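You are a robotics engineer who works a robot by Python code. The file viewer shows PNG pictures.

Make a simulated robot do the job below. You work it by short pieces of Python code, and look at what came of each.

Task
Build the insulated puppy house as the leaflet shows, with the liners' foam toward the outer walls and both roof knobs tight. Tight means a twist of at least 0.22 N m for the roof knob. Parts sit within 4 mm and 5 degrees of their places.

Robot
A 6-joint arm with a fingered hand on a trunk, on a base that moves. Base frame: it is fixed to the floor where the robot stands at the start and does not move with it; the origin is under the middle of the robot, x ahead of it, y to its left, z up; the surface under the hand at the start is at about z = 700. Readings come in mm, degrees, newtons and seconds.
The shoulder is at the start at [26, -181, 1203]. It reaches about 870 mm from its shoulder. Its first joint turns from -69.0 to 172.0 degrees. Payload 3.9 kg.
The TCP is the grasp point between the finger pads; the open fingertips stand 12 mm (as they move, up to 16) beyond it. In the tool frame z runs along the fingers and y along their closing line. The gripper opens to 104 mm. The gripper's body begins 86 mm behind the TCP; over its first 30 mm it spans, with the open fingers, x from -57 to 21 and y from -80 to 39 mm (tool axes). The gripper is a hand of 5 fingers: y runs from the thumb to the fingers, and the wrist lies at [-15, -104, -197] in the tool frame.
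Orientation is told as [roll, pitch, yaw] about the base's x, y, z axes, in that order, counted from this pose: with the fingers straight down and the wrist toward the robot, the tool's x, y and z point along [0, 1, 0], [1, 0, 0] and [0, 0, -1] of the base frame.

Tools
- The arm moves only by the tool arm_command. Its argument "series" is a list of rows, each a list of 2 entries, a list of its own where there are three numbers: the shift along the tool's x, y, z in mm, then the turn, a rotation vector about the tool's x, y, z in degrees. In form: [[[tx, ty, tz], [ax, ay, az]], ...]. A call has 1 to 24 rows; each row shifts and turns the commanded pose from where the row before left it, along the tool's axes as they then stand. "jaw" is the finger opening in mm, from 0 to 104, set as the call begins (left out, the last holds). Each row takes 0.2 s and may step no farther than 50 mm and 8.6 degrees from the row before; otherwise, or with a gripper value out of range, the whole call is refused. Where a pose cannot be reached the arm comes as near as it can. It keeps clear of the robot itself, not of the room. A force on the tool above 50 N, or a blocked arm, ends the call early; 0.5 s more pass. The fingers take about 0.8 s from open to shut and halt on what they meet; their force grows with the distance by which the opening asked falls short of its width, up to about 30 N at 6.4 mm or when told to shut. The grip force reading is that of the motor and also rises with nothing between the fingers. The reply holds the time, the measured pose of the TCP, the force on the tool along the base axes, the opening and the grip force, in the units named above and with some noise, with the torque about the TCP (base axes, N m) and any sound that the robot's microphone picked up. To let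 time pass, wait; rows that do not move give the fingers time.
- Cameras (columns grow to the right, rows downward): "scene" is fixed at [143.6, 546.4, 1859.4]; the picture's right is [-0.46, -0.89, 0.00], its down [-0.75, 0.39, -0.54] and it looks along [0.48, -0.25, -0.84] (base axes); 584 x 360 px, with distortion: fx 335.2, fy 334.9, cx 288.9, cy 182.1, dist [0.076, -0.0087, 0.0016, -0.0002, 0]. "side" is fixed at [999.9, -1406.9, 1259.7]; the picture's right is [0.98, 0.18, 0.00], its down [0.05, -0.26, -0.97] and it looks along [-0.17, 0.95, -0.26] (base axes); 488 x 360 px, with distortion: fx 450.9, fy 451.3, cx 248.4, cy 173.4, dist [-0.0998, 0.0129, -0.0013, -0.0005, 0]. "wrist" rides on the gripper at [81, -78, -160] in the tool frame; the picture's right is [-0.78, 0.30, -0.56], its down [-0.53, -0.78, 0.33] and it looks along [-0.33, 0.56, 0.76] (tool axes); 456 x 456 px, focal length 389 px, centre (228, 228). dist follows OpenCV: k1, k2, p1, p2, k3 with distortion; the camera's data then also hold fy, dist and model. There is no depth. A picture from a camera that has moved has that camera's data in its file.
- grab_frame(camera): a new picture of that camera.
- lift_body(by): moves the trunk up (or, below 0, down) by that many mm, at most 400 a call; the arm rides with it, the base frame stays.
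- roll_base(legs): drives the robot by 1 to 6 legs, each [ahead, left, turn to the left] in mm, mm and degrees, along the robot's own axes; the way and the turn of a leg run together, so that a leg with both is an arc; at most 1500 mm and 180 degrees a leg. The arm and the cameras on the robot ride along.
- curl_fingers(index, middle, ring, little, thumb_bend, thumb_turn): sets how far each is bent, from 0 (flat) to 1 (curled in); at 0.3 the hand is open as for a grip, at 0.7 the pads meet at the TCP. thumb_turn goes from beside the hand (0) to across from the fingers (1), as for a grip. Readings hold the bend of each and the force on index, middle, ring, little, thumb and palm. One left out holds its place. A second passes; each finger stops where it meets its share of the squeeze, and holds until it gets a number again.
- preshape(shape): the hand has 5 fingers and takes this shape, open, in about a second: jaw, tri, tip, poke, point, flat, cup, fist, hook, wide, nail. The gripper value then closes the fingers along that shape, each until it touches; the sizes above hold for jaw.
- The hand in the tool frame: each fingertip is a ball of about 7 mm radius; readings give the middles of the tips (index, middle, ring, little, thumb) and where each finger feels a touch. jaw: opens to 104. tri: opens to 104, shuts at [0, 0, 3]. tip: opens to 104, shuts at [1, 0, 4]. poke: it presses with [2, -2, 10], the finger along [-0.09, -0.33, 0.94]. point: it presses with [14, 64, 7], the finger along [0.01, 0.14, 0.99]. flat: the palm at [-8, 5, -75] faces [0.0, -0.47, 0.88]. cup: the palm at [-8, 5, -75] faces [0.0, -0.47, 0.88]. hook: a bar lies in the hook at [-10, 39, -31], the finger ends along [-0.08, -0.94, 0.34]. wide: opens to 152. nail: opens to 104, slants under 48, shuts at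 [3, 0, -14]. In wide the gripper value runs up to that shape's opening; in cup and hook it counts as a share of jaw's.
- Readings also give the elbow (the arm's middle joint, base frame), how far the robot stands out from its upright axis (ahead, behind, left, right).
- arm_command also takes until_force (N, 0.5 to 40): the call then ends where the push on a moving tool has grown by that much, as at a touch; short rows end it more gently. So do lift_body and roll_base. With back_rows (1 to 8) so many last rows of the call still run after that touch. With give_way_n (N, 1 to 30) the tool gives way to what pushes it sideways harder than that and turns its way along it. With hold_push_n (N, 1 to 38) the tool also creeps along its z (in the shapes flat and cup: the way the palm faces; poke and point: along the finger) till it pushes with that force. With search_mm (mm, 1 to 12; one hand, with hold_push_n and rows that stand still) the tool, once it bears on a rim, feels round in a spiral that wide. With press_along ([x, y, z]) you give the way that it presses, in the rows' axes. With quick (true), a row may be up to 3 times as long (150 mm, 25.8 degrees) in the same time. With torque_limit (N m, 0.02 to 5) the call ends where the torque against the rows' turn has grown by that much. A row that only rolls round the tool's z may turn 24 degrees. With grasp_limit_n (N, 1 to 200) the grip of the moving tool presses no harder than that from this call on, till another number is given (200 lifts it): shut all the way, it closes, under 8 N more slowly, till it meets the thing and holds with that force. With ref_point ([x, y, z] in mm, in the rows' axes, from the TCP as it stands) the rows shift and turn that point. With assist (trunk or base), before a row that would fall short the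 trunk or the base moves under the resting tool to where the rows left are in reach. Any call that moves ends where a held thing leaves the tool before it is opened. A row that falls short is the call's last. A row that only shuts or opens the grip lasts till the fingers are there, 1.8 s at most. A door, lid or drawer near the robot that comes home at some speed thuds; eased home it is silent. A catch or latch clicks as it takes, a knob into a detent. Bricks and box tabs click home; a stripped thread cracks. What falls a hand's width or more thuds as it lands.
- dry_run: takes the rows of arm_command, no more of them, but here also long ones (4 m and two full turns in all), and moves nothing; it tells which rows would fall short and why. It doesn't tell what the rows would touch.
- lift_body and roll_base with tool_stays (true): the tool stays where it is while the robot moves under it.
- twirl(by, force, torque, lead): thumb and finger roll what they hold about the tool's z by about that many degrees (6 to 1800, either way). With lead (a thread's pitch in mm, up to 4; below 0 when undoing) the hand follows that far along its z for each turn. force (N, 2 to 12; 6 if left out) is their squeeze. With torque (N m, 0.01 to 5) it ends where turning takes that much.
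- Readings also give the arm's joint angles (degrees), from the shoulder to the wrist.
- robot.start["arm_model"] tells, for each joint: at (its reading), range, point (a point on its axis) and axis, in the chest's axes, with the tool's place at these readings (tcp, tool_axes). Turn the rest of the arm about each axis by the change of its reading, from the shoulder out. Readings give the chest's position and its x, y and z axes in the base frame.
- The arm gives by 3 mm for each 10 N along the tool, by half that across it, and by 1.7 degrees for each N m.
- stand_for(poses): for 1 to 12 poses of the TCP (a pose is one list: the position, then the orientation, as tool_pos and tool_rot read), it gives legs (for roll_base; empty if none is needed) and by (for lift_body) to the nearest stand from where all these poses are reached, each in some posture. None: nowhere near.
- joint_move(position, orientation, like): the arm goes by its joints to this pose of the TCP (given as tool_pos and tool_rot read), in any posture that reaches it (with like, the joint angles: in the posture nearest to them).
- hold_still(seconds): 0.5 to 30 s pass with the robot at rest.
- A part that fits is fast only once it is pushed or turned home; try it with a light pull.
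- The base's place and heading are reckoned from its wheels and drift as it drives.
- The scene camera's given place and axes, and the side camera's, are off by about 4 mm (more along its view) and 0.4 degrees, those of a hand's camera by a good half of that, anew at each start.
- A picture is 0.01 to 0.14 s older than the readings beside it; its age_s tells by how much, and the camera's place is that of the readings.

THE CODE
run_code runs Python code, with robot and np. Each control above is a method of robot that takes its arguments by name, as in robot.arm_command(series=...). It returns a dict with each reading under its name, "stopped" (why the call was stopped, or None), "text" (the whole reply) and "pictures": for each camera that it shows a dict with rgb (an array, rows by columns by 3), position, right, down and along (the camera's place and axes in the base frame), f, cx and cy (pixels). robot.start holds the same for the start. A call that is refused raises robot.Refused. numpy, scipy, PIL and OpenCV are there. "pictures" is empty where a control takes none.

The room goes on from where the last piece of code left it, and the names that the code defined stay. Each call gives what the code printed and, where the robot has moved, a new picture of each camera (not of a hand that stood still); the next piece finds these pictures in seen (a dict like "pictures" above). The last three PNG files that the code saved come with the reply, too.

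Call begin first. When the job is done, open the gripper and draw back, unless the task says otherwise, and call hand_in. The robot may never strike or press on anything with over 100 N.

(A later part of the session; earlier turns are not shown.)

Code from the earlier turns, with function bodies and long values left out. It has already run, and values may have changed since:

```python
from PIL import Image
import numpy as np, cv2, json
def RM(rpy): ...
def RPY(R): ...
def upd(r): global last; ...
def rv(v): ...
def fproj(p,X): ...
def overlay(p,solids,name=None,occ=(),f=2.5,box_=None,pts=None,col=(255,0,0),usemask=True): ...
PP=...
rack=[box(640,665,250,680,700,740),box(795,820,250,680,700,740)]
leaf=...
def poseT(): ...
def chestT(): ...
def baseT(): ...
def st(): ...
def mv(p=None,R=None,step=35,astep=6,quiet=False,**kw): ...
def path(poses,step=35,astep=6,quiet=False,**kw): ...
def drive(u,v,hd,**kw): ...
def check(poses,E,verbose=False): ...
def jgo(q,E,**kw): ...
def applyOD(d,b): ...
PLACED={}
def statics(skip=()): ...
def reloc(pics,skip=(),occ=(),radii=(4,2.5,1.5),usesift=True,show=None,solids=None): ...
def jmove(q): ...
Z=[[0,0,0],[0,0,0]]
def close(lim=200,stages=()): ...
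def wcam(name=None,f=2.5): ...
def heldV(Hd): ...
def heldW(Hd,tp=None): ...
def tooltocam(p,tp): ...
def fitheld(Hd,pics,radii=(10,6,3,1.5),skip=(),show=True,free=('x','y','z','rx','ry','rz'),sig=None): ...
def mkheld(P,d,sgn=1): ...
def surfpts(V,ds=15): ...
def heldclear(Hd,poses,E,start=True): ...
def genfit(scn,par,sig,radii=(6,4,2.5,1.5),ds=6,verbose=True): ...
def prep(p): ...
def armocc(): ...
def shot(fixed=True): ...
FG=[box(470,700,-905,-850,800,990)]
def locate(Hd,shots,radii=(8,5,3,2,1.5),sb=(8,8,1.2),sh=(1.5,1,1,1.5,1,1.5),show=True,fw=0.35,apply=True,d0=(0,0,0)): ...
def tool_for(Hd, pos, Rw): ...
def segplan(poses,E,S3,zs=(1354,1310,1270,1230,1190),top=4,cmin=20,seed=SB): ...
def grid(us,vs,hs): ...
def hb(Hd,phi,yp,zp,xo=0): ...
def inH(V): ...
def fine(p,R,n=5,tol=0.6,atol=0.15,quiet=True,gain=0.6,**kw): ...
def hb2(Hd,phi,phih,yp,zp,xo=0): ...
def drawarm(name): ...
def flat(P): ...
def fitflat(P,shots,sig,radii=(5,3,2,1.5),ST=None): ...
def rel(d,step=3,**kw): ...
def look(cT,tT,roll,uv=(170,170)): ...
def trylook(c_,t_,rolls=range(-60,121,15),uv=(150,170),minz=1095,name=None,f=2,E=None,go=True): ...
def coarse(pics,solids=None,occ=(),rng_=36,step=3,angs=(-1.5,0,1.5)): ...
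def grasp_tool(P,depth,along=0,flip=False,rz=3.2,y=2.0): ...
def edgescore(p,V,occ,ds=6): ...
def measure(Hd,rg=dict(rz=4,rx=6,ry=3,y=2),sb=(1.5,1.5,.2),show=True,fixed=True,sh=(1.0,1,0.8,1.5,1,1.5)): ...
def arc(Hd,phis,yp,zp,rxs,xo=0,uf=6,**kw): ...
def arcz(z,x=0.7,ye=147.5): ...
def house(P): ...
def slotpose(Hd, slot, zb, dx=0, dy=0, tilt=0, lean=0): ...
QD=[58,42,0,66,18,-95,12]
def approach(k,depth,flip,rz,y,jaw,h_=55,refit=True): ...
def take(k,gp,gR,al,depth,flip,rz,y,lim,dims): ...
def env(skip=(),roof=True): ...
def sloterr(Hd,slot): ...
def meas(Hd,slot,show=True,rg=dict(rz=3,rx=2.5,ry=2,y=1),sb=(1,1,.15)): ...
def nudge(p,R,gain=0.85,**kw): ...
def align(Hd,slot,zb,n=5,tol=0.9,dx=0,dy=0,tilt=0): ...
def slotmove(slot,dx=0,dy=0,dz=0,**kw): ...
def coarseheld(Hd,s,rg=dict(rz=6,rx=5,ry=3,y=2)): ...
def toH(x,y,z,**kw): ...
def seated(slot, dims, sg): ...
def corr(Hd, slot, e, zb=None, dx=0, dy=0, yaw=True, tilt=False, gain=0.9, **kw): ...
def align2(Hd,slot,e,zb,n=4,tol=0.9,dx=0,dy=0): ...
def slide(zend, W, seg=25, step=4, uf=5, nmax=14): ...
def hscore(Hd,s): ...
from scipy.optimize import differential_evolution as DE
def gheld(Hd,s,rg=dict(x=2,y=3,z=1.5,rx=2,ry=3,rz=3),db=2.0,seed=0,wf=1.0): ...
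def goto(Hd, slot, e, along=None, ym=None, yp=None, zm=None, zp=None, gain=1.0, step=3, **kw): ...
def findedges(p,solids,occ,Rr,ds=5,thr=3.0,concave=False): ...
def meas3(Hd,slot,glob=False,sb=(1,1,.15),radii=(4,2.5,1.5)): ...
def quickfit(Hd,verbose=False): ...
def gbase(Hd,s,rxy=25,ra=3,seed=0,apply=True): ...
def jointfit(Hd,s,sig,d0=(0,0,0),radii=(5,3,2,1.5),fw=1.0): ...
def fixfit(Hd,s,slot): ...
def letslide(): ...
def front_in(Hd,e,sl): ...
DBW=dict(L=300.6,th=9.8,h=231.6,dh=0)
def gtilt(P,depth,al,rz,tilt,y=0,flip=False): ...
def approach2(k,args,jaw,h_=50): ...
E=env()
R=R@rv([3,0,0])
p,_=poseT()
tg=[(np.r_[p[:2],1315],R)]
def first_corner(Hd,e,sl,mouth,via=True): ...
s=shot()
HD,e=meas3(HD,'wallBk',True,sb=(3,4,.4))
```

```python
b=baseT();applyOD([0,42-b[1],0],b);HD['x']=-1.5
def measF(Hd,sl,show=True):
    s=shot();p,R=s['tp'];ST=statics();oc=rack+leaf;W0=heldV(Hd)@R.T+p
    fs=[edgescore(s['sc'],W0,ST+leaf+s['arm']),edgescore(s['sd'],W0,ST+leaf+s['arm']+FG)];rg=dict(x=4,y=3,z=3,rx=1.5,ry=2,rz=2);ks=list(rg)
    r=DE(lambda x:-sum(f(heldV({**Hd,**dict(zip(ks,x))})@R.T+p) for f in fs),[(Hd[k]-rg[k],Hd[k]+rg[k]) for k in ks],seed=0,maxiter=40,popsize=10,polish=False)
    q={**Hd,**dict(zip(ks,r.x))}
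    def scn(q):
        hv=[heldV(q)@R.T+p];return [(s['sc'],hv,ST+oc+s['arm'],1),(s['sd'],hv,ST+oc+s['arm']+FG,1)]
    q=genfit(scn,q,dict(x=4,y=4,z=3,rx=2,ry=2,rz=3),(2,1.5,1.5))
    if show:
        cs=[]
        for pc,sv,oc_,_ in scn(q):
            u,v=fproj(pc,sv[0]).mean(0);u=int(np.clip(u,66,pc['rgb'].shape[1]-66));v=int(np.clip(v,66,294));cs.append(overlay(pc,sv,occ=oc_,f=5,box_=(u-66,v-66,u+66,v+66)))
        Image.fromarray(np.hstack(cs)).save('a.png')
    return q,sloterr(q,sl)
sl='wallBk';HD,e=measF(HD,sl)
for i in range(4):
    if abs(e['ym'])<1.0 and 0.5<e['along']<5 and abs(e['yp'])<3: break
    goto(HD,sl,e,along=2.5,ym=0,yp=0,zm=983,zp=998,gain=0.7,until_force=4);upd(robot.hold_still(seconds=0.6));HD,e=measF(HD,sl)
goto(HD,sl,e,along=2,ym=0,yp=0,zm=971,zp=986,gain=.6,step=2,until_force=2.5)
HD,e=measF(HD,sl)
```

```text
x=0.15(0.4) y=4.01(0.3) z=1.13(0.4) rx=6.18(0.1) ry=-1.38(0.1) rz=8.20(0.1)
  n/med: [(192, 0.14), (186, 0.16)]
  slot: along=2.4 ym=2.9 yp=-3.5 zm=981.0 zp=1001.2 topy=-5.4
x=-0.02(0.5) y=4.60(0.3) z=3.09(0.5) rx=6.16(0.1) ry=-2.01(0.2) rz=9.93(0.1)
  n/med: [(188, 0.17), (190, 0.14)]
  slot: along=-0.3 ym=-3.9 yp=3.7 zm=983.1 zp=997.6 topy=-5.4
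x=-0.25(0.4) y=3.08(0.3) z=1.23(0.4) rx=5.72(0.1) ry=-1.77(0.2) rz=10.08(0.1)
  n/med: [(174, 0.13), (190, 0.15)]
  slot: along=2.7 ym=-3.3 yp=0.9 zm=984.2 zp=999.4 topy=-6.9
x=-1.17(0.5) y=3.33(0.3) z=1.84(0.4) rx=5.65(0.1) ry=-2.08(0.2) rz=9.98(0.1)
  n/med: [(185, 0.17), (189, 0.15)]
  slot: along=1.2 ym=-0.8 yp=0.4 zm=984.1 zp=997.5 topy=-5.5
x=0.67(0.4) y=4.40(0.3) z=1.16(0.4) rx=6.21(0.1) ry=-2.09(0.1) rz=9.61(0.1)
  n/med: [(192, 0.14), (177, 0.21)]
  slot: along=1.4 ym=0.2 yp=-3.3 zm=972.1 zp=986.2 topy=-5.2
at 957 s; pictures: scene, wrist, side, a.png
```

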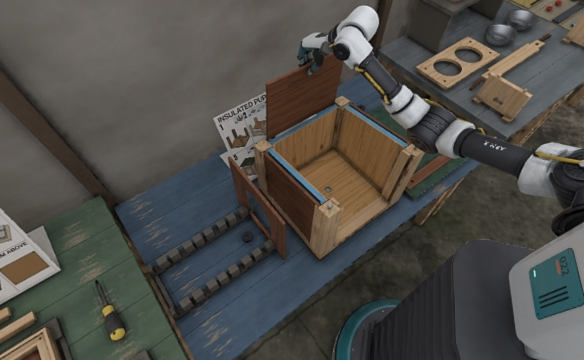

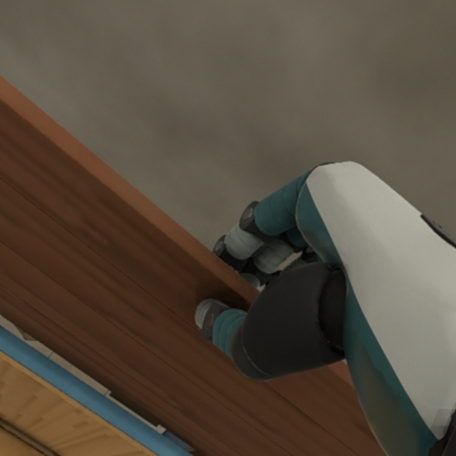

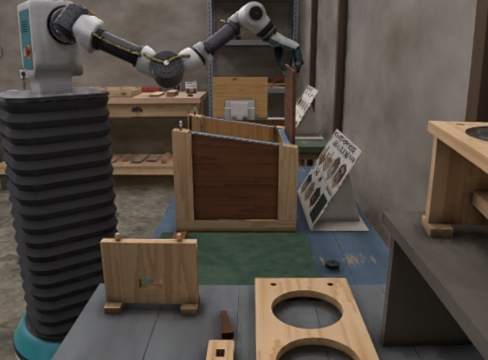

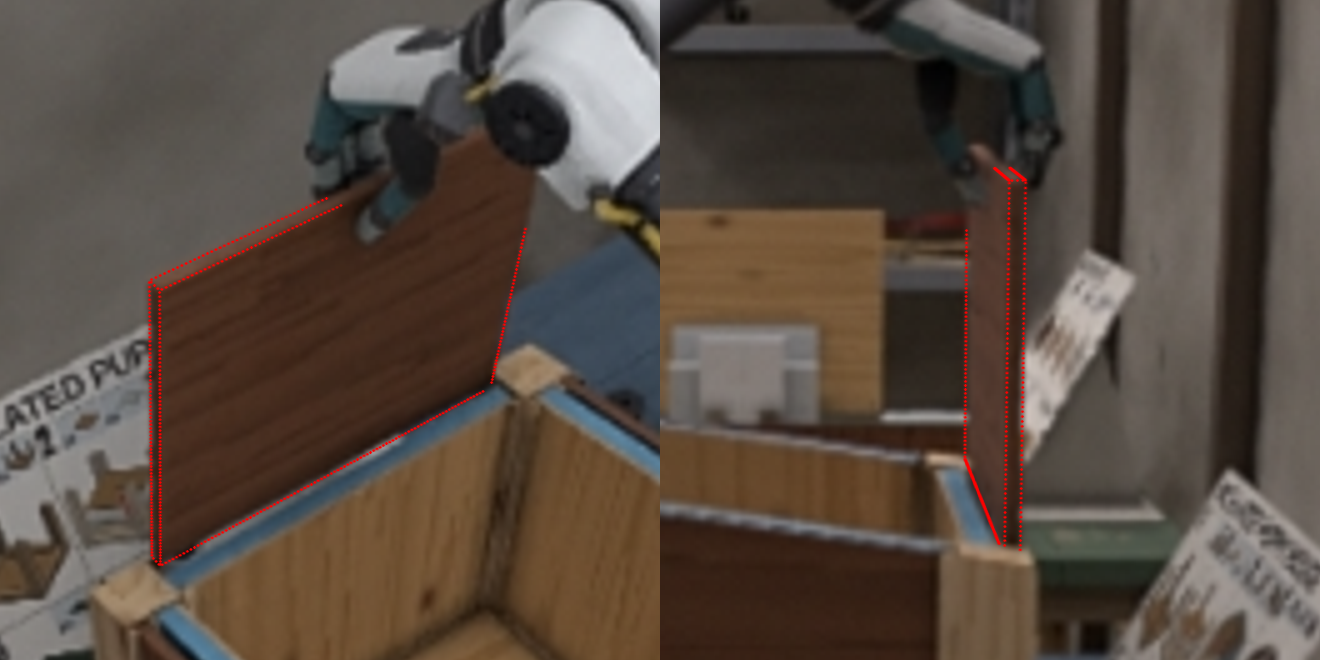

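```python
def second_corner(Hd,e,sl,mouth,M):
    for i in range(4):
        if abs(e['yp'])<1.1 and e['along']<0.6: break
        goto(Hd,sl,e,along=min(e['along'],-1),ym=0,yp=0,zm=mouth-9,zp=mouth+6,gain=0.75,until_force=3);Hd,e=M(Hd,sl)
    goto(Hd,sl,e,along=-1,ym=0,yp=0,zm=mouth-12,zp=mouth-8,gain=.7,step=2,until_force=3)
    return M(Hd,sl)
HD,e=second_corner(HD,e,sl,978.6,measF);st()
```

```text
x=0.41(0.4) y=4.50(0.3) z=1.22(0.4) rx=6.05(0.1) ry=-2.12(0.2) rz=9.72(0.1)
  n/med: [(190, 0.12), (177, 0.25)]
  slot: along=-0.5 ym=0.3 yp=0.0 zm=970.4 zp=984.6 topy=-4.2
x=5.58(0.5) y=5.47(0.3) z=0.65(0.4) rx=6.91(0.1) ry=-3.71(0.2) rz=9.49(0.1)
  n/med: [(183, 0.34), (173, 0.2)]
  slot: along=-1.2 ym=-0.5 yp=-0.4 zm=971.0 zp=968.1 topy=-3.0
T pos [ 869.6  -28.7 1181.8] rot [ 2.5 -7.7  9.6] F [ 0.4 -0.1 -3.3] M [-0.03, 0.03, -0.01] open 9.4 grip 20.7 ff [8.8, 4.6, 1.9, 0.0, 15.4, 0.0] q [ 50  38   0  73  19 -81  15] stop None
   | mean force: [-0.07, 0.42, -3.67]
   | touch: [[6.7, 7.6, 3.5], [-10.3, 5.0, 2.1], [-26.2, 3.5, -1.3], -, [1.3, -2.7, 1.9]]
at 961 s; pictures: scene, wrist, side, a.png
```

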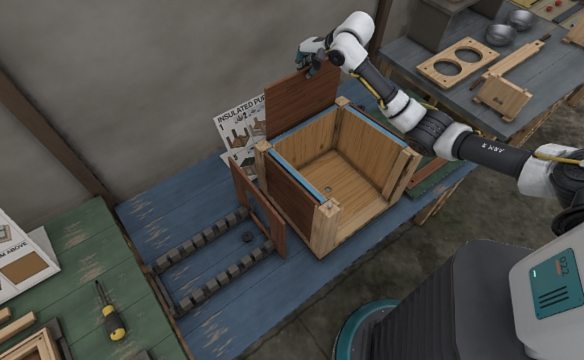

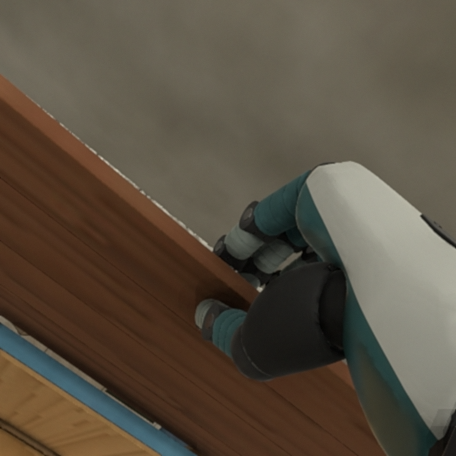

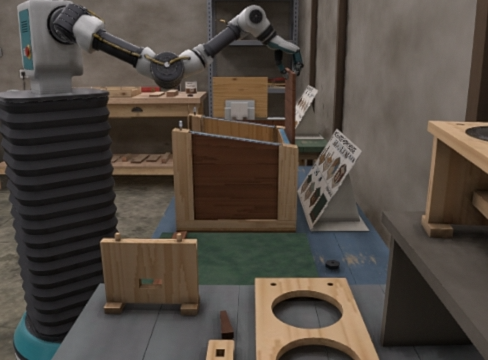

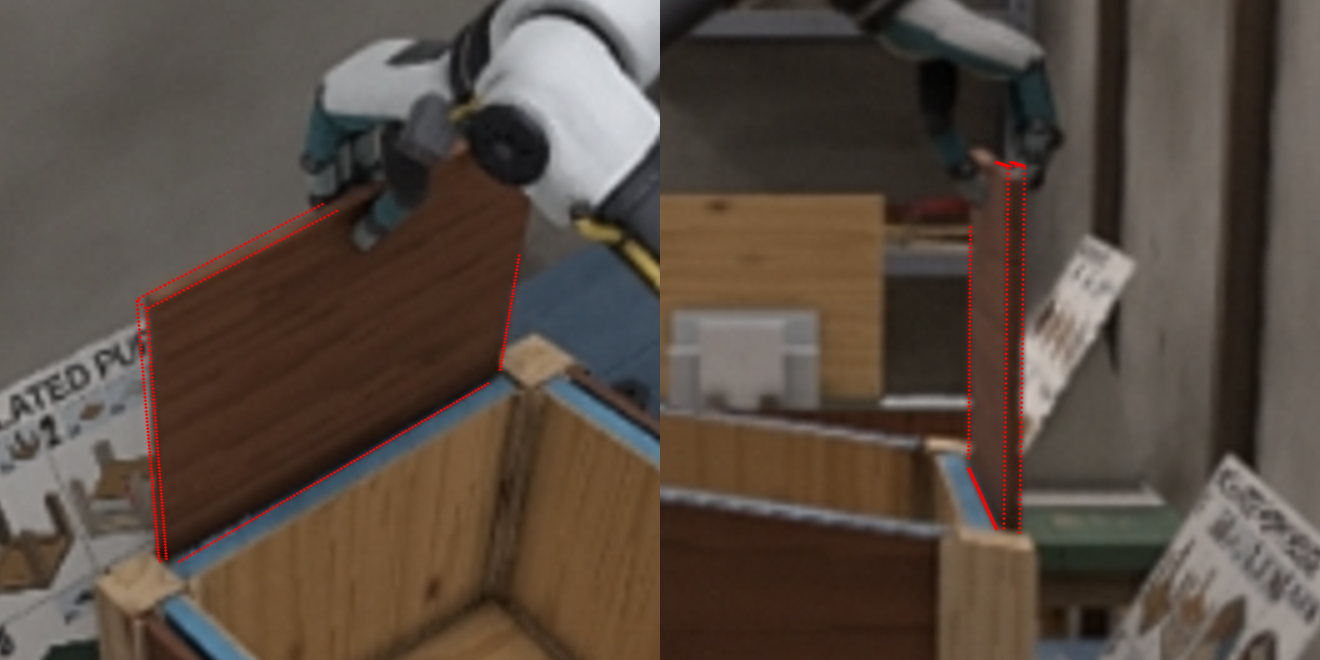

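```python
HD.update(x=0.5,ry=-2.2)
slotmove(sl,dy=2,dz=-20,step=2,until_force=3);HD,e=measF(HD,sl)
```

```text
H [ 171.4   -4.7 1161. ] rot [ 2.5 -7.7  9.6] F [-0.2 -0.1 -3.2] M [-0.05, 0.0, -0.01] op 9.4 ff [8.8, 4.5, 1.8, 0.0, 15.5, 0.0] 
x=0.57(0.5) y=5.77(0.4) z=2.71(0.6) rx=6.88(0.2) ry=-2.52(0.2) rz=9.56(0.1)
  n/med: [(116, 0.4), (120, 0.17)]
  slot: along=-0.6 ym=-0.2 yp=-0.2 zm=944.8 zp=948.2 topy=-2.4
at 964 s; pictures: scene, wrist, side, a.png
```

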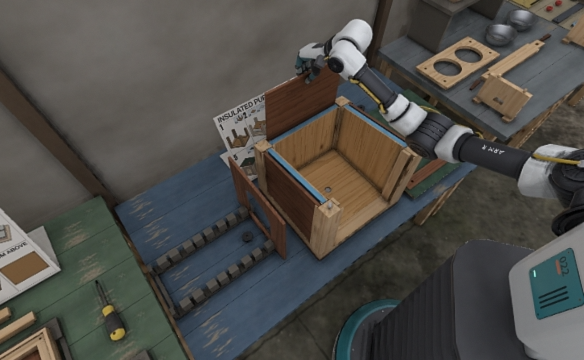

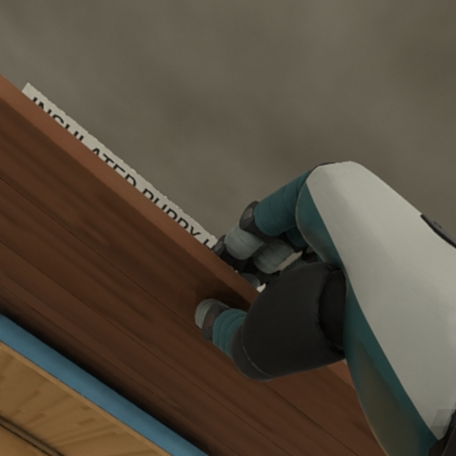

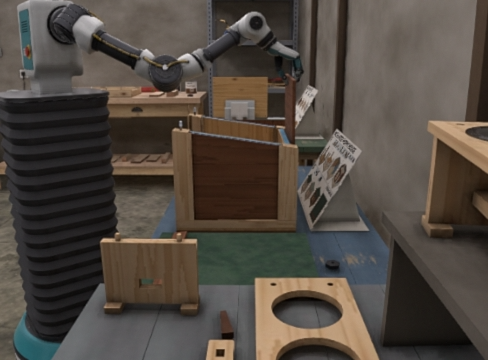

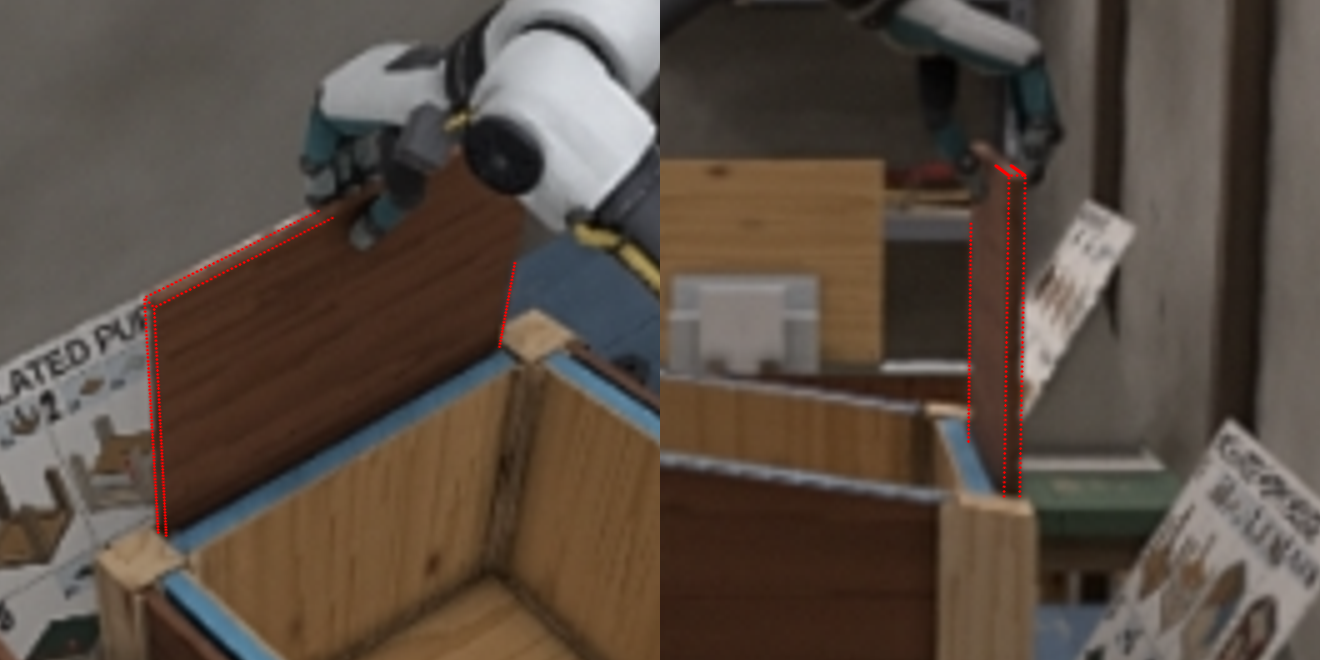

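```python
p,R=poseT()
if check([(np.r_[p[:2],988],R)],env(skip=('backliner',))):
    slotmove(sl,dx=1.5,dy=1.5,dz=-20,step=3,until_force=4)
    slide(989,3.5,seg=32)
    print(heldW(HD)[:4,2])
```

```text
check: margin 36 err 0.0 clear 64 ('stud-1', 4) qend [ 35.  33.   0.  61.  17. -55.  17.]
H [ 176.7   -2.5 1140.1] rot [ 2.5 -7.7  9.7] F [-0.1 -0.4 -3.3] M [0.03, 0.01, -0.01] op 9.4 ff [9.0, 4.6, 2.0, 0.0, 15.7, 0.0] 
H [ 175.1   -3.2 1108.2] rot [ 2.5 -7.7  9.6] F [-0.3  0.3 -3.5] M [-0.01, 0.0, -0.01] op 9.5 ff [9.1, 4.6, 2.0, 0.0, 15.7, 0.1] 
H [ 177.2   -3.6 1077.8] rot [ 2.5 -7.7  9.7] F [-0.5  0.7 -2.6] M [-0.01, 0.06, 0.01] op 9.9 ff [8.6, 5.1, 2.0, 0.1, 15.9, 0.1] 
H [ 176.    -3.2 1046.4] rot [ 2.5 -7.7  9.7] F [-0.6  2.3 -2.6] M [-0.03, 0.05, 0.04] op 9.9 ff [8.5, 4.7, 1.9, 0.1, 15.9, 0.1] 
H [ 175.    -2.  1012.2] rot [ 2.5 -7.7  9.7] F [-0.8  1.  -2.4] M [0.02, 0.01, 0.04] op 9.9 ff [8.6, 4.2, 2.0, 0.1, 16.0, 0.0] 
H [174.   -2.  992.3] rot [ 2.5 -7.6  9.8] F [0.8 0.8 0.6] M [0.01, 0.05, 0.04] op 10.3 ff [9.1, 4.9, 2.7, 0.1, 21.2, 0.0] 
bearing
[776.1 779.4 779.5 776.2]
at 978 s; pictures: scene, wrist, side
```

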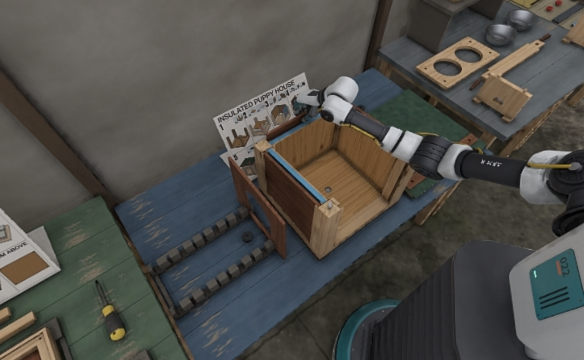

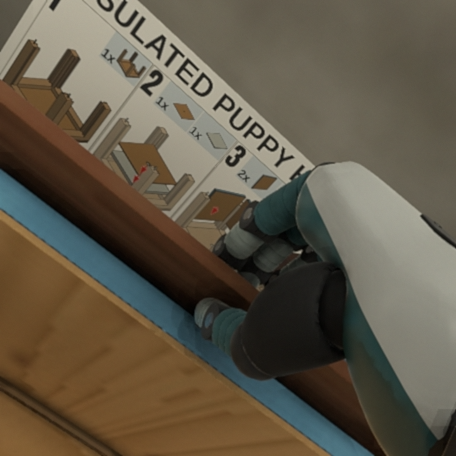

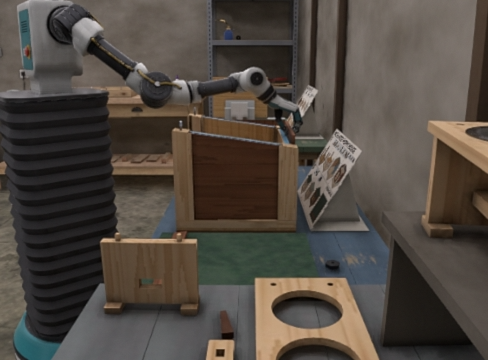

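```python
rel([0,0,2],step=1);letslide()
rel([0,0,50],step=10,until_force=4)
upd(robot.arm_command(series=[Z]*2,jaw=46))
PLACED['backwall']=seated('wallBk',DBW,1);HD=None
p,R=poseT();tg=[(p+[-30,0,140],RM([0,3,10]))]
if check(tg,env()): path(tg)
upd(robot.hold_still(seconds=0.6));w=wcam();reloc([w],show='b.png')
```

```text
H [174.2  -1.9 992.5] rot [ 2.5 -7.6  9.8] F [ 0.2  1.5 -0.4] M [-0.01, 0.04, 0.05] op 9.2 ff [8.7, 4.1, 2.8, 0.1, 18.4, 0.0] 
H [173.9  -1.8 992.7] rot [ 2.5 -7.6  9.8] F [ 0.3  1.2 -3. ] M [0.02, 0.01, 0.02] op 9.2 ff [8.3, 4.1, 2.5, 0.1, 14.8, 0.0] 
8 8.7 [4.1, 1.6, 1.2, 0.0, 7.9, 0.0] ['mean force: [0.06, 0.73, -2.88]'] None
4 0.3 [0.0, 0.0, 0.1, 0.0, 0.0, 0.0] ['mean force: [-0.03, 0.44, -1.92]'] stopped in row 4: the held thing left the tool; the commanded pose is now the measured one
llow a turn about the tool's z of: [60.0, -40.0]
trunk travel left (down, up): [-456.0, 1.0]
robot x, y, heading: [21.3, 60.1, 42.7]
stands out: [639.0, 306.0, 284.0, 629.0]
chest position: [2.2, 33.6, 1352.3]
chest axes: [[0.7348, 0.6783, -0.0013], [-0.6783, 0.7348, 0.0036], [0.0034, -0.0018, 1.0]]
H [ 176.6   -0.9 1043.9] rot [ 2.5 -7.7  9.7] F [-0.5 -0.1 -0.1] M [-0.03, -0.01, 0.01] op 23.2 ff [0.1, 0.0, 0.1, 0.1, 0.1, 0.1] 
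check: margin 22 err 0.0 clear 78 ('stud-1', 4) qend [ 57.  34.   0.  67.  15. -93.  10.]
T pos [ 842.7  -22.5 1184.6] rot [-0.2  2.9 10.3] F [0.6 0.6 0.2] M [-0.02, -0.01, 0.02] open 45.3 grip 0.0 ff [0.0, 0.0, 0.0, 0.1, 0.1, 0.0] q [ 56  34   0  68  15 -93  11] stop None
sift [3.14, 0.21, -0.09] n 295 inl 280
x=2.63(0.6) y=-0.21(1.4) a=-0.06(0.1)
  n/med: [(233, 0.34)]
base [61.7 41.8 38.8]
at 989 s; pictures: scene, wrist, side, b.png
```

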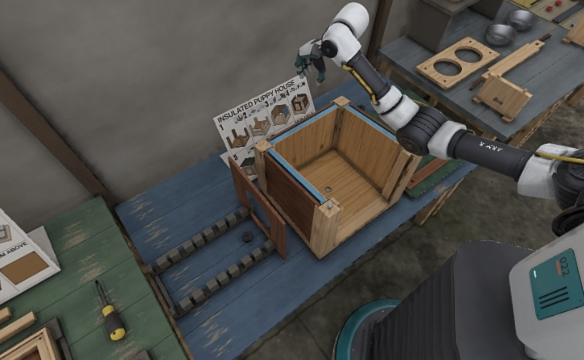

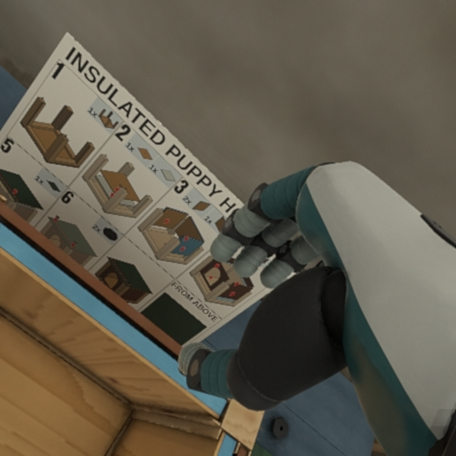

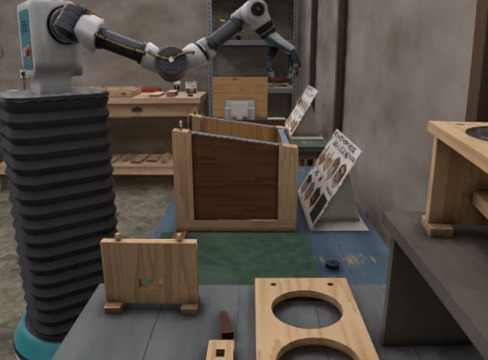

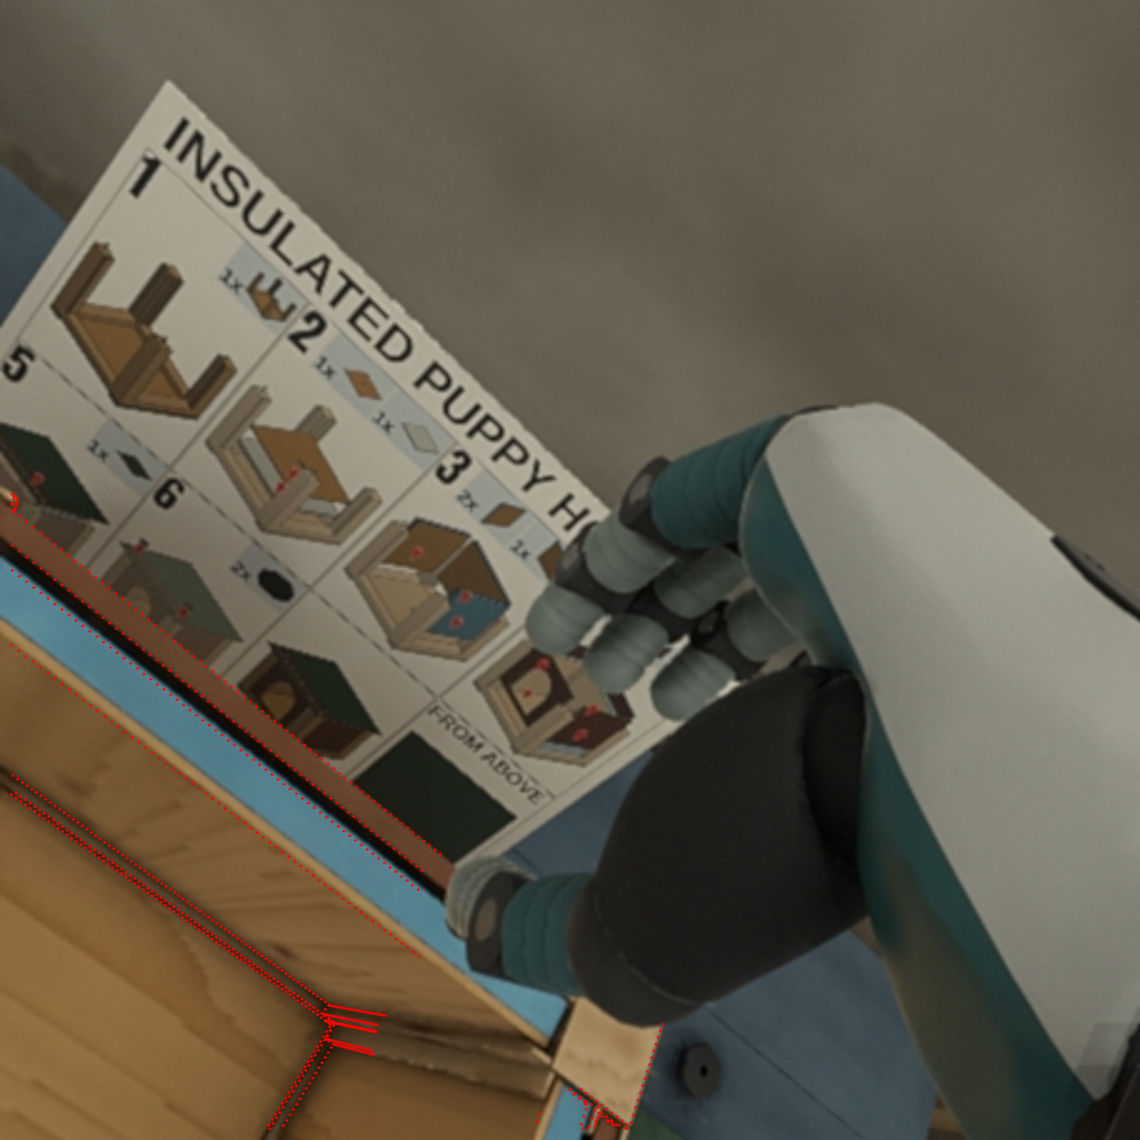

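```python
DD=dict(L=300.8,th=9.9,h=280.4,dh=0)
P=PP['door'];gp,gR=gtilt(P,22,0,9,8,1.5);print(gp,RPY(gR))
E=env(['door'])
poses=[(gp,gR),(gp+[0,0,120],gR),(np.r_[gp[:2],1355],gR)]
print('pick');S1=segplan(poses,E,grid((100,150),range(650,1101,50),range(-30,31,10)),zs=(1354,1310),top=3)
Hn=mkheld(DD,22,1);Hn.update(rz=9,rx=6)
pA,RA=slotpose(Hn,'door',1092);pB,_=slotpose(Hn,'door',745);print(pA,RPY(RA),pB)
pl=[(pA,RA),(pA-[0,0,110],RA),(pA-[0,0,220],RA),(pB,RA)]
print('place');S2=segplan(pl,E,grid((-350,-300,-250,-200,-150),range(-200,351,50),range(0,51,10)),zs=(1354,),top=6)
```

```text
[731.7 273.6 968.4] [ -1.3  -7.9 -80.7]
pick
[150. 900.  20.] score 18
    z 1354  -36/71     17/138 
    z 1310   24/71     10/138 
[150. 800.   0.] score 16
    z 1354   18/71     15/138 
    z 1310   22/71     12/138 
[150. 850.  10.] score 16
    z 1354   24/71     15/138 
    z 1310   21/71     14/138 
[ 517.9  -24.3 1350.4] [-0.5 -6.   9.2] [ 517.9  -24.3 1003.4]
place
[-250. -100.   30.] score 26
    z 1354   26/257    28/171    28/95  
[-250.    0.   20.] score 26
    z 1354   25/257    27/171    26/95  
[-300.  -50.   40.] score 26
    z 1354   25/257    30/171    30/95  
[-250.  250.   20.] score 26
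    z 1354   25/257    29/171    33/95  
[-200.  200.    0.] score 26
    z 1354   24/257    25/171    24/95  
[-250.   50.   20.] score 25
    z 1354   24/257    28/171    31/95
at 989 s; pictures: none, as the robot has not moved
```

```python
jgo(QD,env());drive(145,850,10)
upd(robot.lift_body(by=-(chestT()[0][2]-1330)))
ps_=[(gp+[0,60,190],gR)]
if check(ps_+[(gp+[0,0,60],gR),(gp,gR)],E): path(ps_)
upd(robot.hold_still(seconds=0.6));w=wcam();o=coarse([w],rng_=30,step=3,angs=(-2,-1,0,1,2));reloc(o,show='c.png',usesift=False)
g_=approach2('door',(22,0,9,8,1.5),44);print(g_[0])
```

```text
check: margin 20 err 0.0 clear 135 ('stud-1', 2) qend [ 58.  42.   0.  66.  18. -95.  12.]
T pos [ 852.4 -105.3 1214.9] rot [0.2 3.  3.2] F [0.6 0.2 0.4] M [0.02, -0.03, 0.02] open 45.3 grip 0.1 ff [0.0, 0.1, 0.1, 0.0, 0.0, 0.1] q [ 58  42   0  66  19 -95  12] stop None
T pos [ 762.5  337.5 1216. ] rot [  0.2   3.  -24.9] F [-0.1  0.3  0.4] M [-0.02, 0.01, 0.0] open 45.3 grip 0.1 ff [0.0, 0.0, 0.0, 0.1, 0.1, 0.1] q [ 58  42   0  67  19 -95  12] stop None
base [131.5 836.2  10.7]
check: margin 13 err 0.0 clear 71 ('Pwall2', 14) qend [ 43.  32.   0.  40. -21. -74.  75.]
T pos [ 729.6  334.1 1159. ] rot [ -1.4  -8.3 -80.8] F [ 0.7 -0.5  0.3] M [0.03, 0.03, 0.0] open 45.3 grip 0.2 ff [0.1, 0.1, 0.0, 0.0, 0.0, 0.1] q [  51   31    0   65  -24 -102   60] stop None
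coarse [(1365, [-6.0, 3.0, 0.0]), (1351, [6.9, 14.6, -1.0])] median 607
x=5.10(0.8) y=4.37(1.0) a=-0.37(0.1)
  n/med: [(875, 0.37)]
base [130.6 843.6  10.3]
check: margin 13 err 0.0 clear 71 ('Pwall2', 14) qend [ 45.  32.   0.  36. -22. -71.  74.]
cx=731.91(2.0) cy=273.13(0.2) yaw=-0.05(0.0) lean=0.15(0.1) z0=709.98(0.8)
  n/med: [(96, 0.1)]
[731.7 273.9 968.1]
at 1003 s; pictures: scene, wrist, side, c.png, b.png
```

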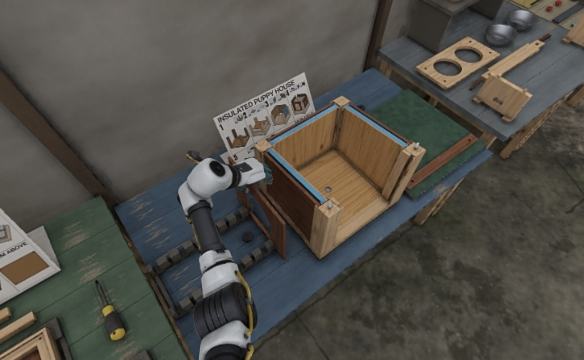

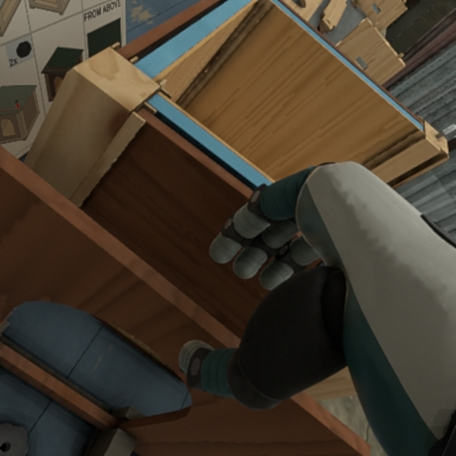

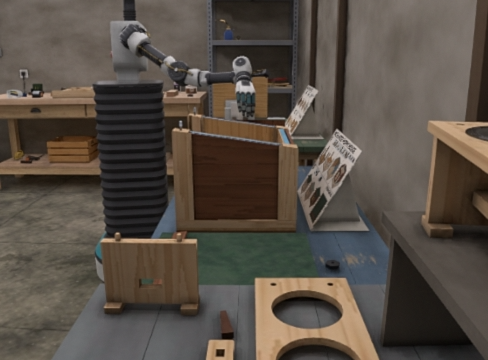

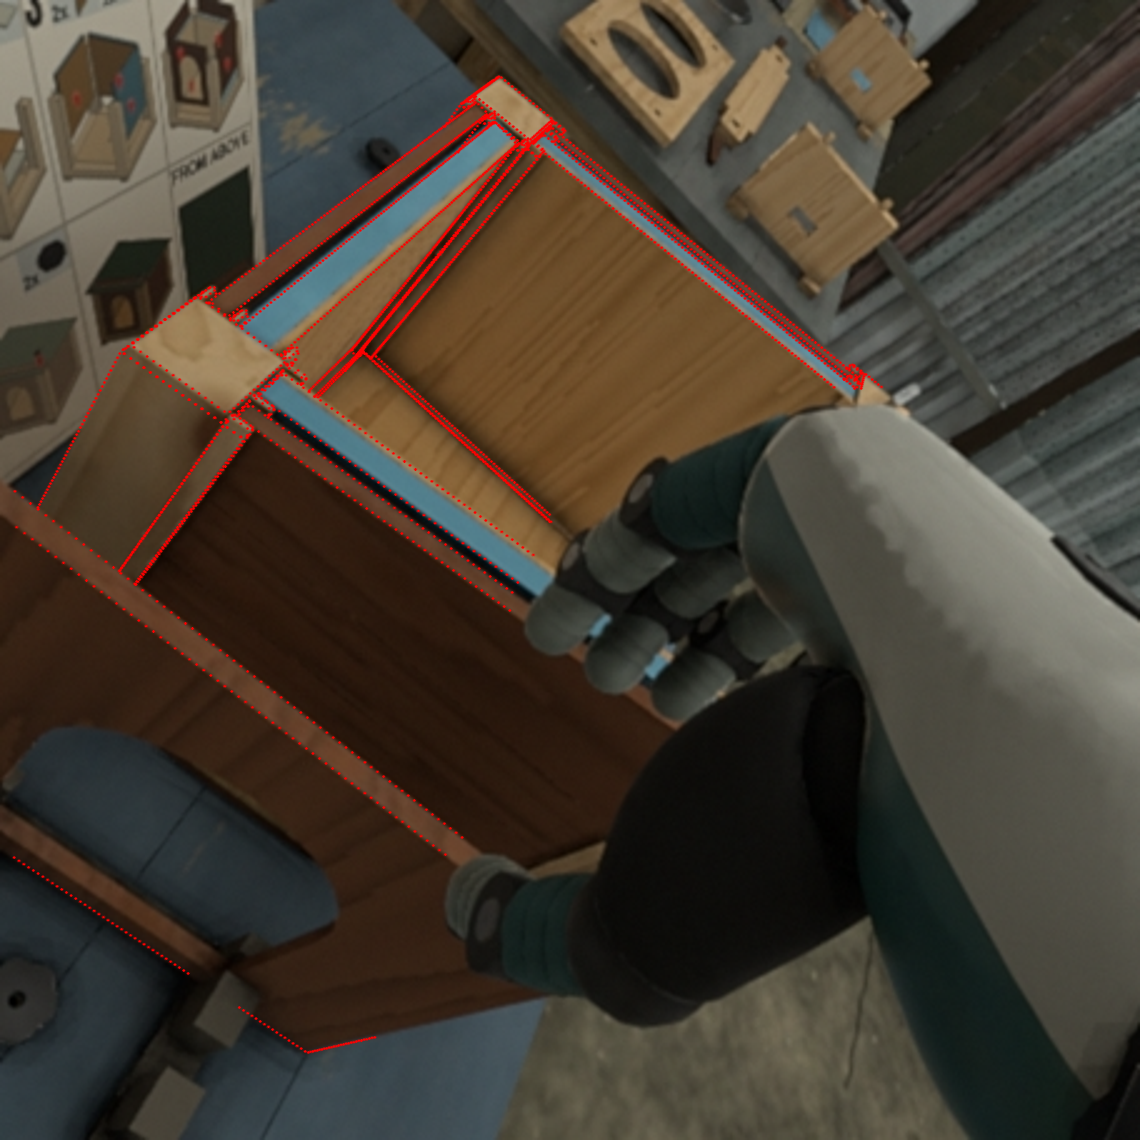

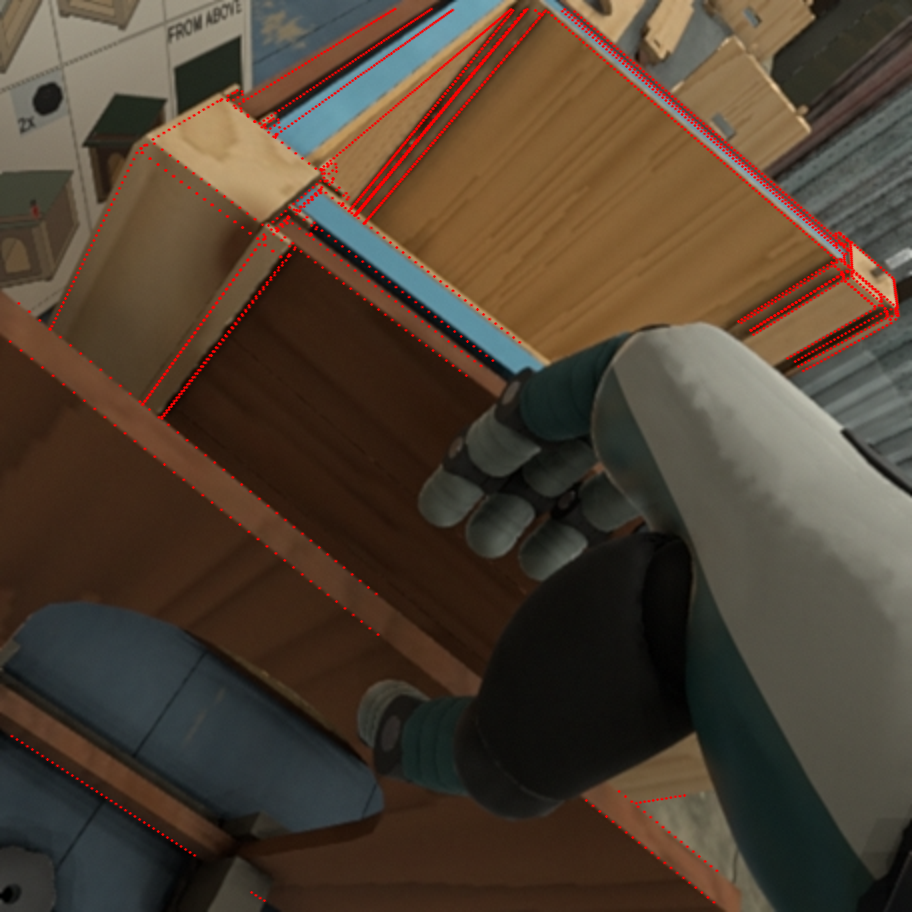

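```python
HD=take('door',*g_,0,22,False,9,1.5,20,DD)
F=rel([0,0,45],step=5,until_force=6);upd(robot.hold_still(seconds=1))
HD['rx']=7;s=shot();HD=gheld(HD,s,db=3,rg=dict(x=3,y=3,z=3,rx=4,ry=3,rz=9))
HD,_=meas3(HD,None,sb=(1.5,1.5,.2));print(heldW(HD)[:4])
```

```text
T pos [731.1 273.5 968.5] rot [ -1.1  -8.  -81.1] F [ 0.6  0.4 -0.1] M [0.02, 0.01, -0.01] open 44.2 grip 0.0 ff [0.0, 0.0, 0.1, 0.0, 0.0, 0.1] q [ 44  32   0  38 -21 -72  75] stop None
   | mean force: [-0.25, -0.18, -0.12]
T pos [731.  273.5 968.1] rot [ -1.1  -8.  -81.1] F [-0.3 -0.1 -0.8] M [0.03, 0.01, 0.05] open 5.9 grip 20.2 ff [9.7, 4.9, 3.5, 0.0, 18.2, 0.0] q [ 44  32   0  38 -21 -72  75] stop None
   | mean force: [-0.17, -0.07, 0.17]
   | touch: [[6.6, 5.2, 3.5], [-9.8, 3.4, 2.8], [-27.8, -0.3, 0.9], -, [-0.2, -6.4, 3.0]]
[[5.8, 9.8, 2.3], [-9.9, 7.3, 4.7], [-28.1, 4.6, 1.0], [-42.8, 5.4, -12.9], [0.8, -11.0, 3.2]]
H [ 33.3 295.8 979.2] rot [ -1.1  -8.  -81. ] F [-0.1 -0.  -2.5] M [0.01, -0.04, 0.08] op 5.1 ff [9.6, 4.8, 3.3, 0.0, 17.8, 0.1] 
H [  35.1  297.2 1025.8] rot [ -1.1  -8.  -81.1] F [ 0.1  0.  -2.9] M [0.0, 0.01, 0.0] op 4.7 ff [10.4, 4.8, 2.7, 0.0, 17.9, 0.0] 
global 462 {'x': 1.27, 'y': 1.1, 'z': -0.17, 'rx': 6.55, 'ry': -1.3, 'rz': 12.37} [ 1.8 -0.5]
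bx=-1.33(0.7) by=-0.70(0.6) ba=0.04(0.1) x=1.62(0.7) y=0.76(0.3) z=-0.29(0.5) rx=6.44(0.1) ry=-1.75(0.2) rz=12.96(0.1)
  n/med: [(886, 0.4), (179, 0.25), (108, 0.28)]
base [129.3 842.9  10.4]
[[574.1 281.2 772.3]
 [874.  259.1 763.2]
 [873.3 249.2 763.5]
 [573.4 271.3 772.6]]
at 1016 s; pictures: scene, wrist, side, a.png
```

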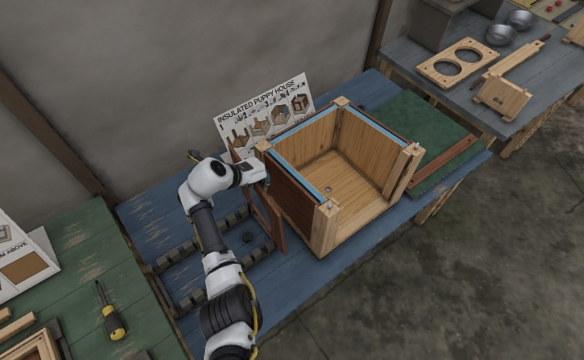

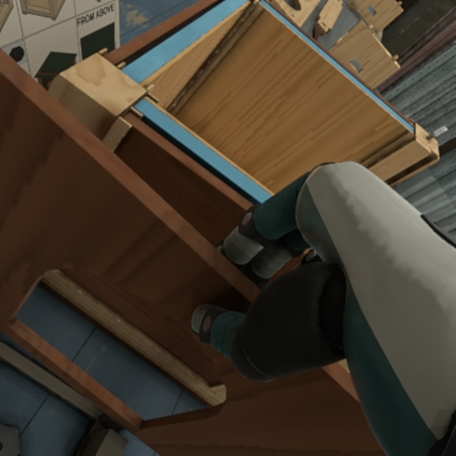

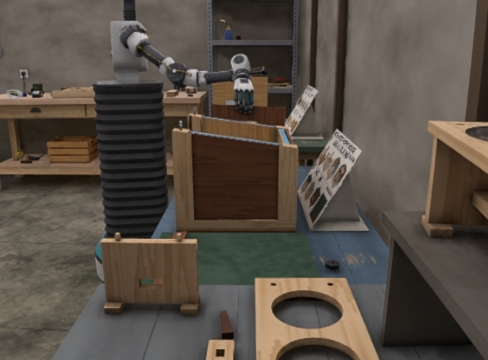

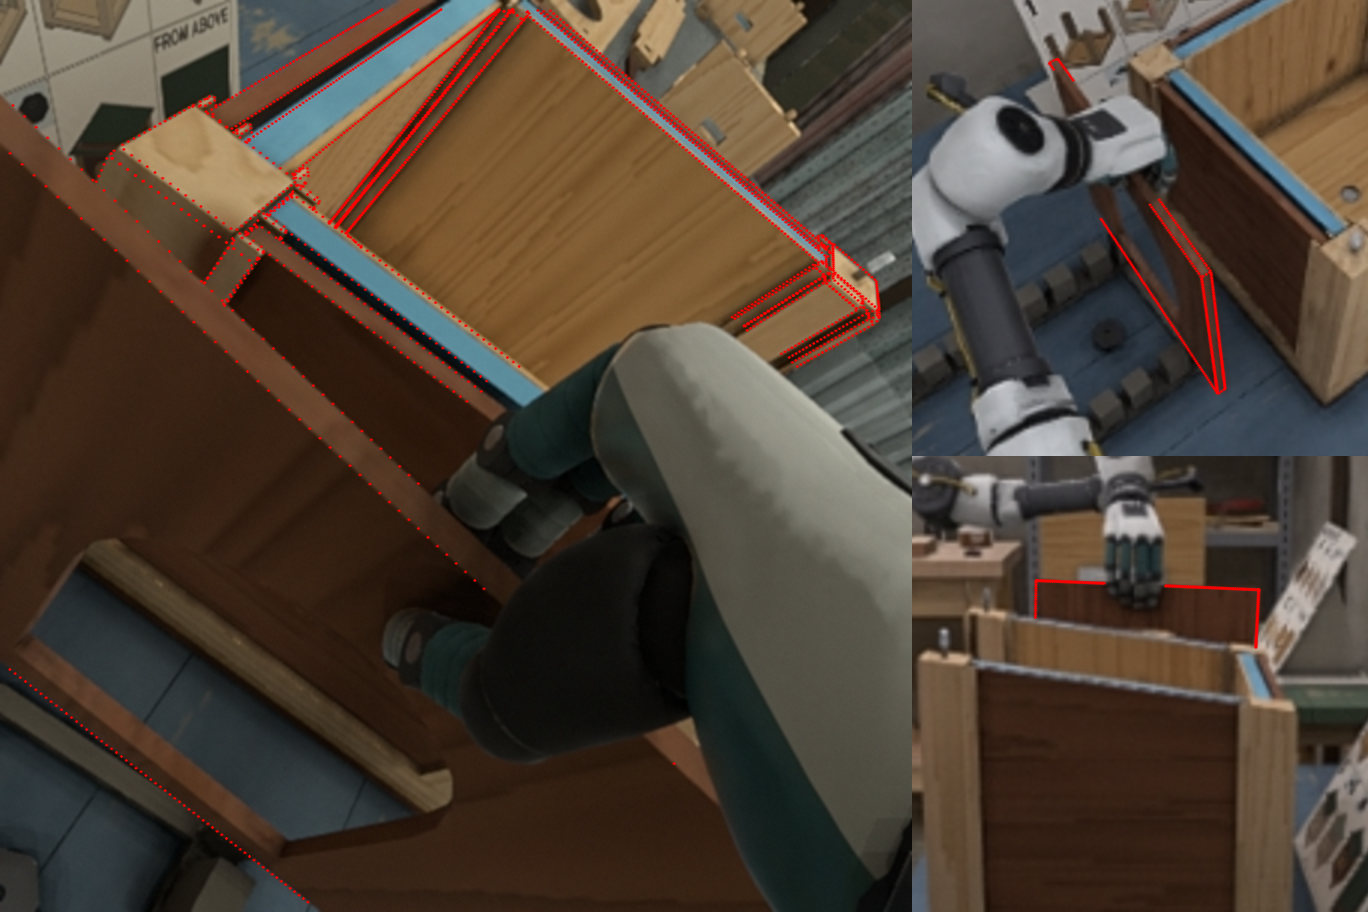

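```python
E=env();p,R=poseT()
mv(p+[0,0,100],R,step=15,until_force=6,quiet=True)
upd(robot.lift_body(by=1350-chestT()[0][2]));p,_=poseT()
tg=[(np.r_[p[:2],1362],R)]
if check(tg,E): path(tg,step=20)
print(heldW(HD)[:,2].min())
if heldW(HD)[:,2].min()>1088:
    drive(-250,50,20)
    pA,RA=slotpose(HD,'door',1095);ps_=[(pA,RA)]
    if check(ps_,E) and heldclear(HD,ps_,E)>15: path(ps_,step=15,astep=2)
    upd(robot.hold_still(seconds=1.5));HD=quickfit(HD)
    s=shot();gbase(HD,s,rxy=35,ra=4)
    HD,e=meas3(HD,'door',True,sb=(3,3,.5))
```

```text
check: margin 18 err 0.0 clear 184 ('Pwall2', 14) qend [ 89.  32.   0.  32. -38. -95.  46.]
T pos [ 729.7  269.5 1362. ] rot [ -1.1  -8.  -81. ] F [-0.1  0.6 -3.3] M [0.01, 0.01, 0.01] open 3.4 grip 20.3 ff [10.6, 4.3, 3.0, 0.1, 18.0, 0.0] q [ 89  32   0  32 -38 -94  46] stop None
   | touch: [[6.0, 4.0, 2.4], [-11.4, 2.0, 3.5], [-27.1, -1.1, -0.4], -, [-1.3, -7.1, 3.3]]
1099.521567274966
T pos [ 413.3 -444.3 1362.8] rot [ -1.   -7.8 -74.1] F [-0.2  0.1 -4. ] M [0.06, 0.02, 0.02] open 4.0 grip 20.1 ff [10.6, 4.0, 2.2, 0.0, 17.3, 0.1] q [ 90  33   0  32 -38 -94  46] stop None
   | touch: [[6.7, 4.3, 3.1], [-10.9, 3.0, 2.6], [-27.4, -0.9, -0.2], -, [-0.9, -6.8, 3.1]]
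base [-250.7   53.4   17.7]
check: margin 15 err 0.0 clear 334 ('stud-1', 14) qend [ 88.   7.   0.  42.   3. -87.  -1.]
held clear [('stud-1', 38), ('stud1', 41), ('post-1-1', 65), ('post-11', 65)]
T pos [ 519.5  -24.4 1350.6] rot [ 0.6 -6.2 12.8] F [-0.8 -0.5 -2.2] M [-0.0, -0.01, -0.01] open 3.7 grip 20.2 ff [9.8, 5.1, 2.2, 0.0, 17.2, 0.0] q [ 87   7   0  43   2 -87  -1] stop None
   | touch: [[6.5, 4.3, 2.6], [-9.7, 3.1, 2.5], [-28.2, -0.3, -0.8], -, [-0.1, -7.3, 2.7]]
gbase [ 4.1 -1.   0.9] [461. 119.  80.] was [335.  99.  52.]
base [-247.6   40.2   18.5]
global 367 {'x': 2.58, 'y': 1.43, 'z': 0.55, 'rx': 5.35, 'ry': -0.4, 'rz': 11.05} [ 1.6 -0.5]
bx=-1.30(0.6) by=0.59(1.5) ba=0.09(0.1) x=2.67(0.7) y=0.93(0.4) z=0.69(0.5) rx=4.00(0.1) ry=-0.54(0.4) rz=12.08(0.2)
  n/med: [(342, 0.44), (165, 0.95), (144, 0.78)]
base [-248.9   40.8   18.6]
  slot: along=7.6 ym=17.9 yp=9.7 zm=1089.3 zp=1094.2 topy=4.0
at 1045 s; pictures: scene, wrist, side, a.png
```

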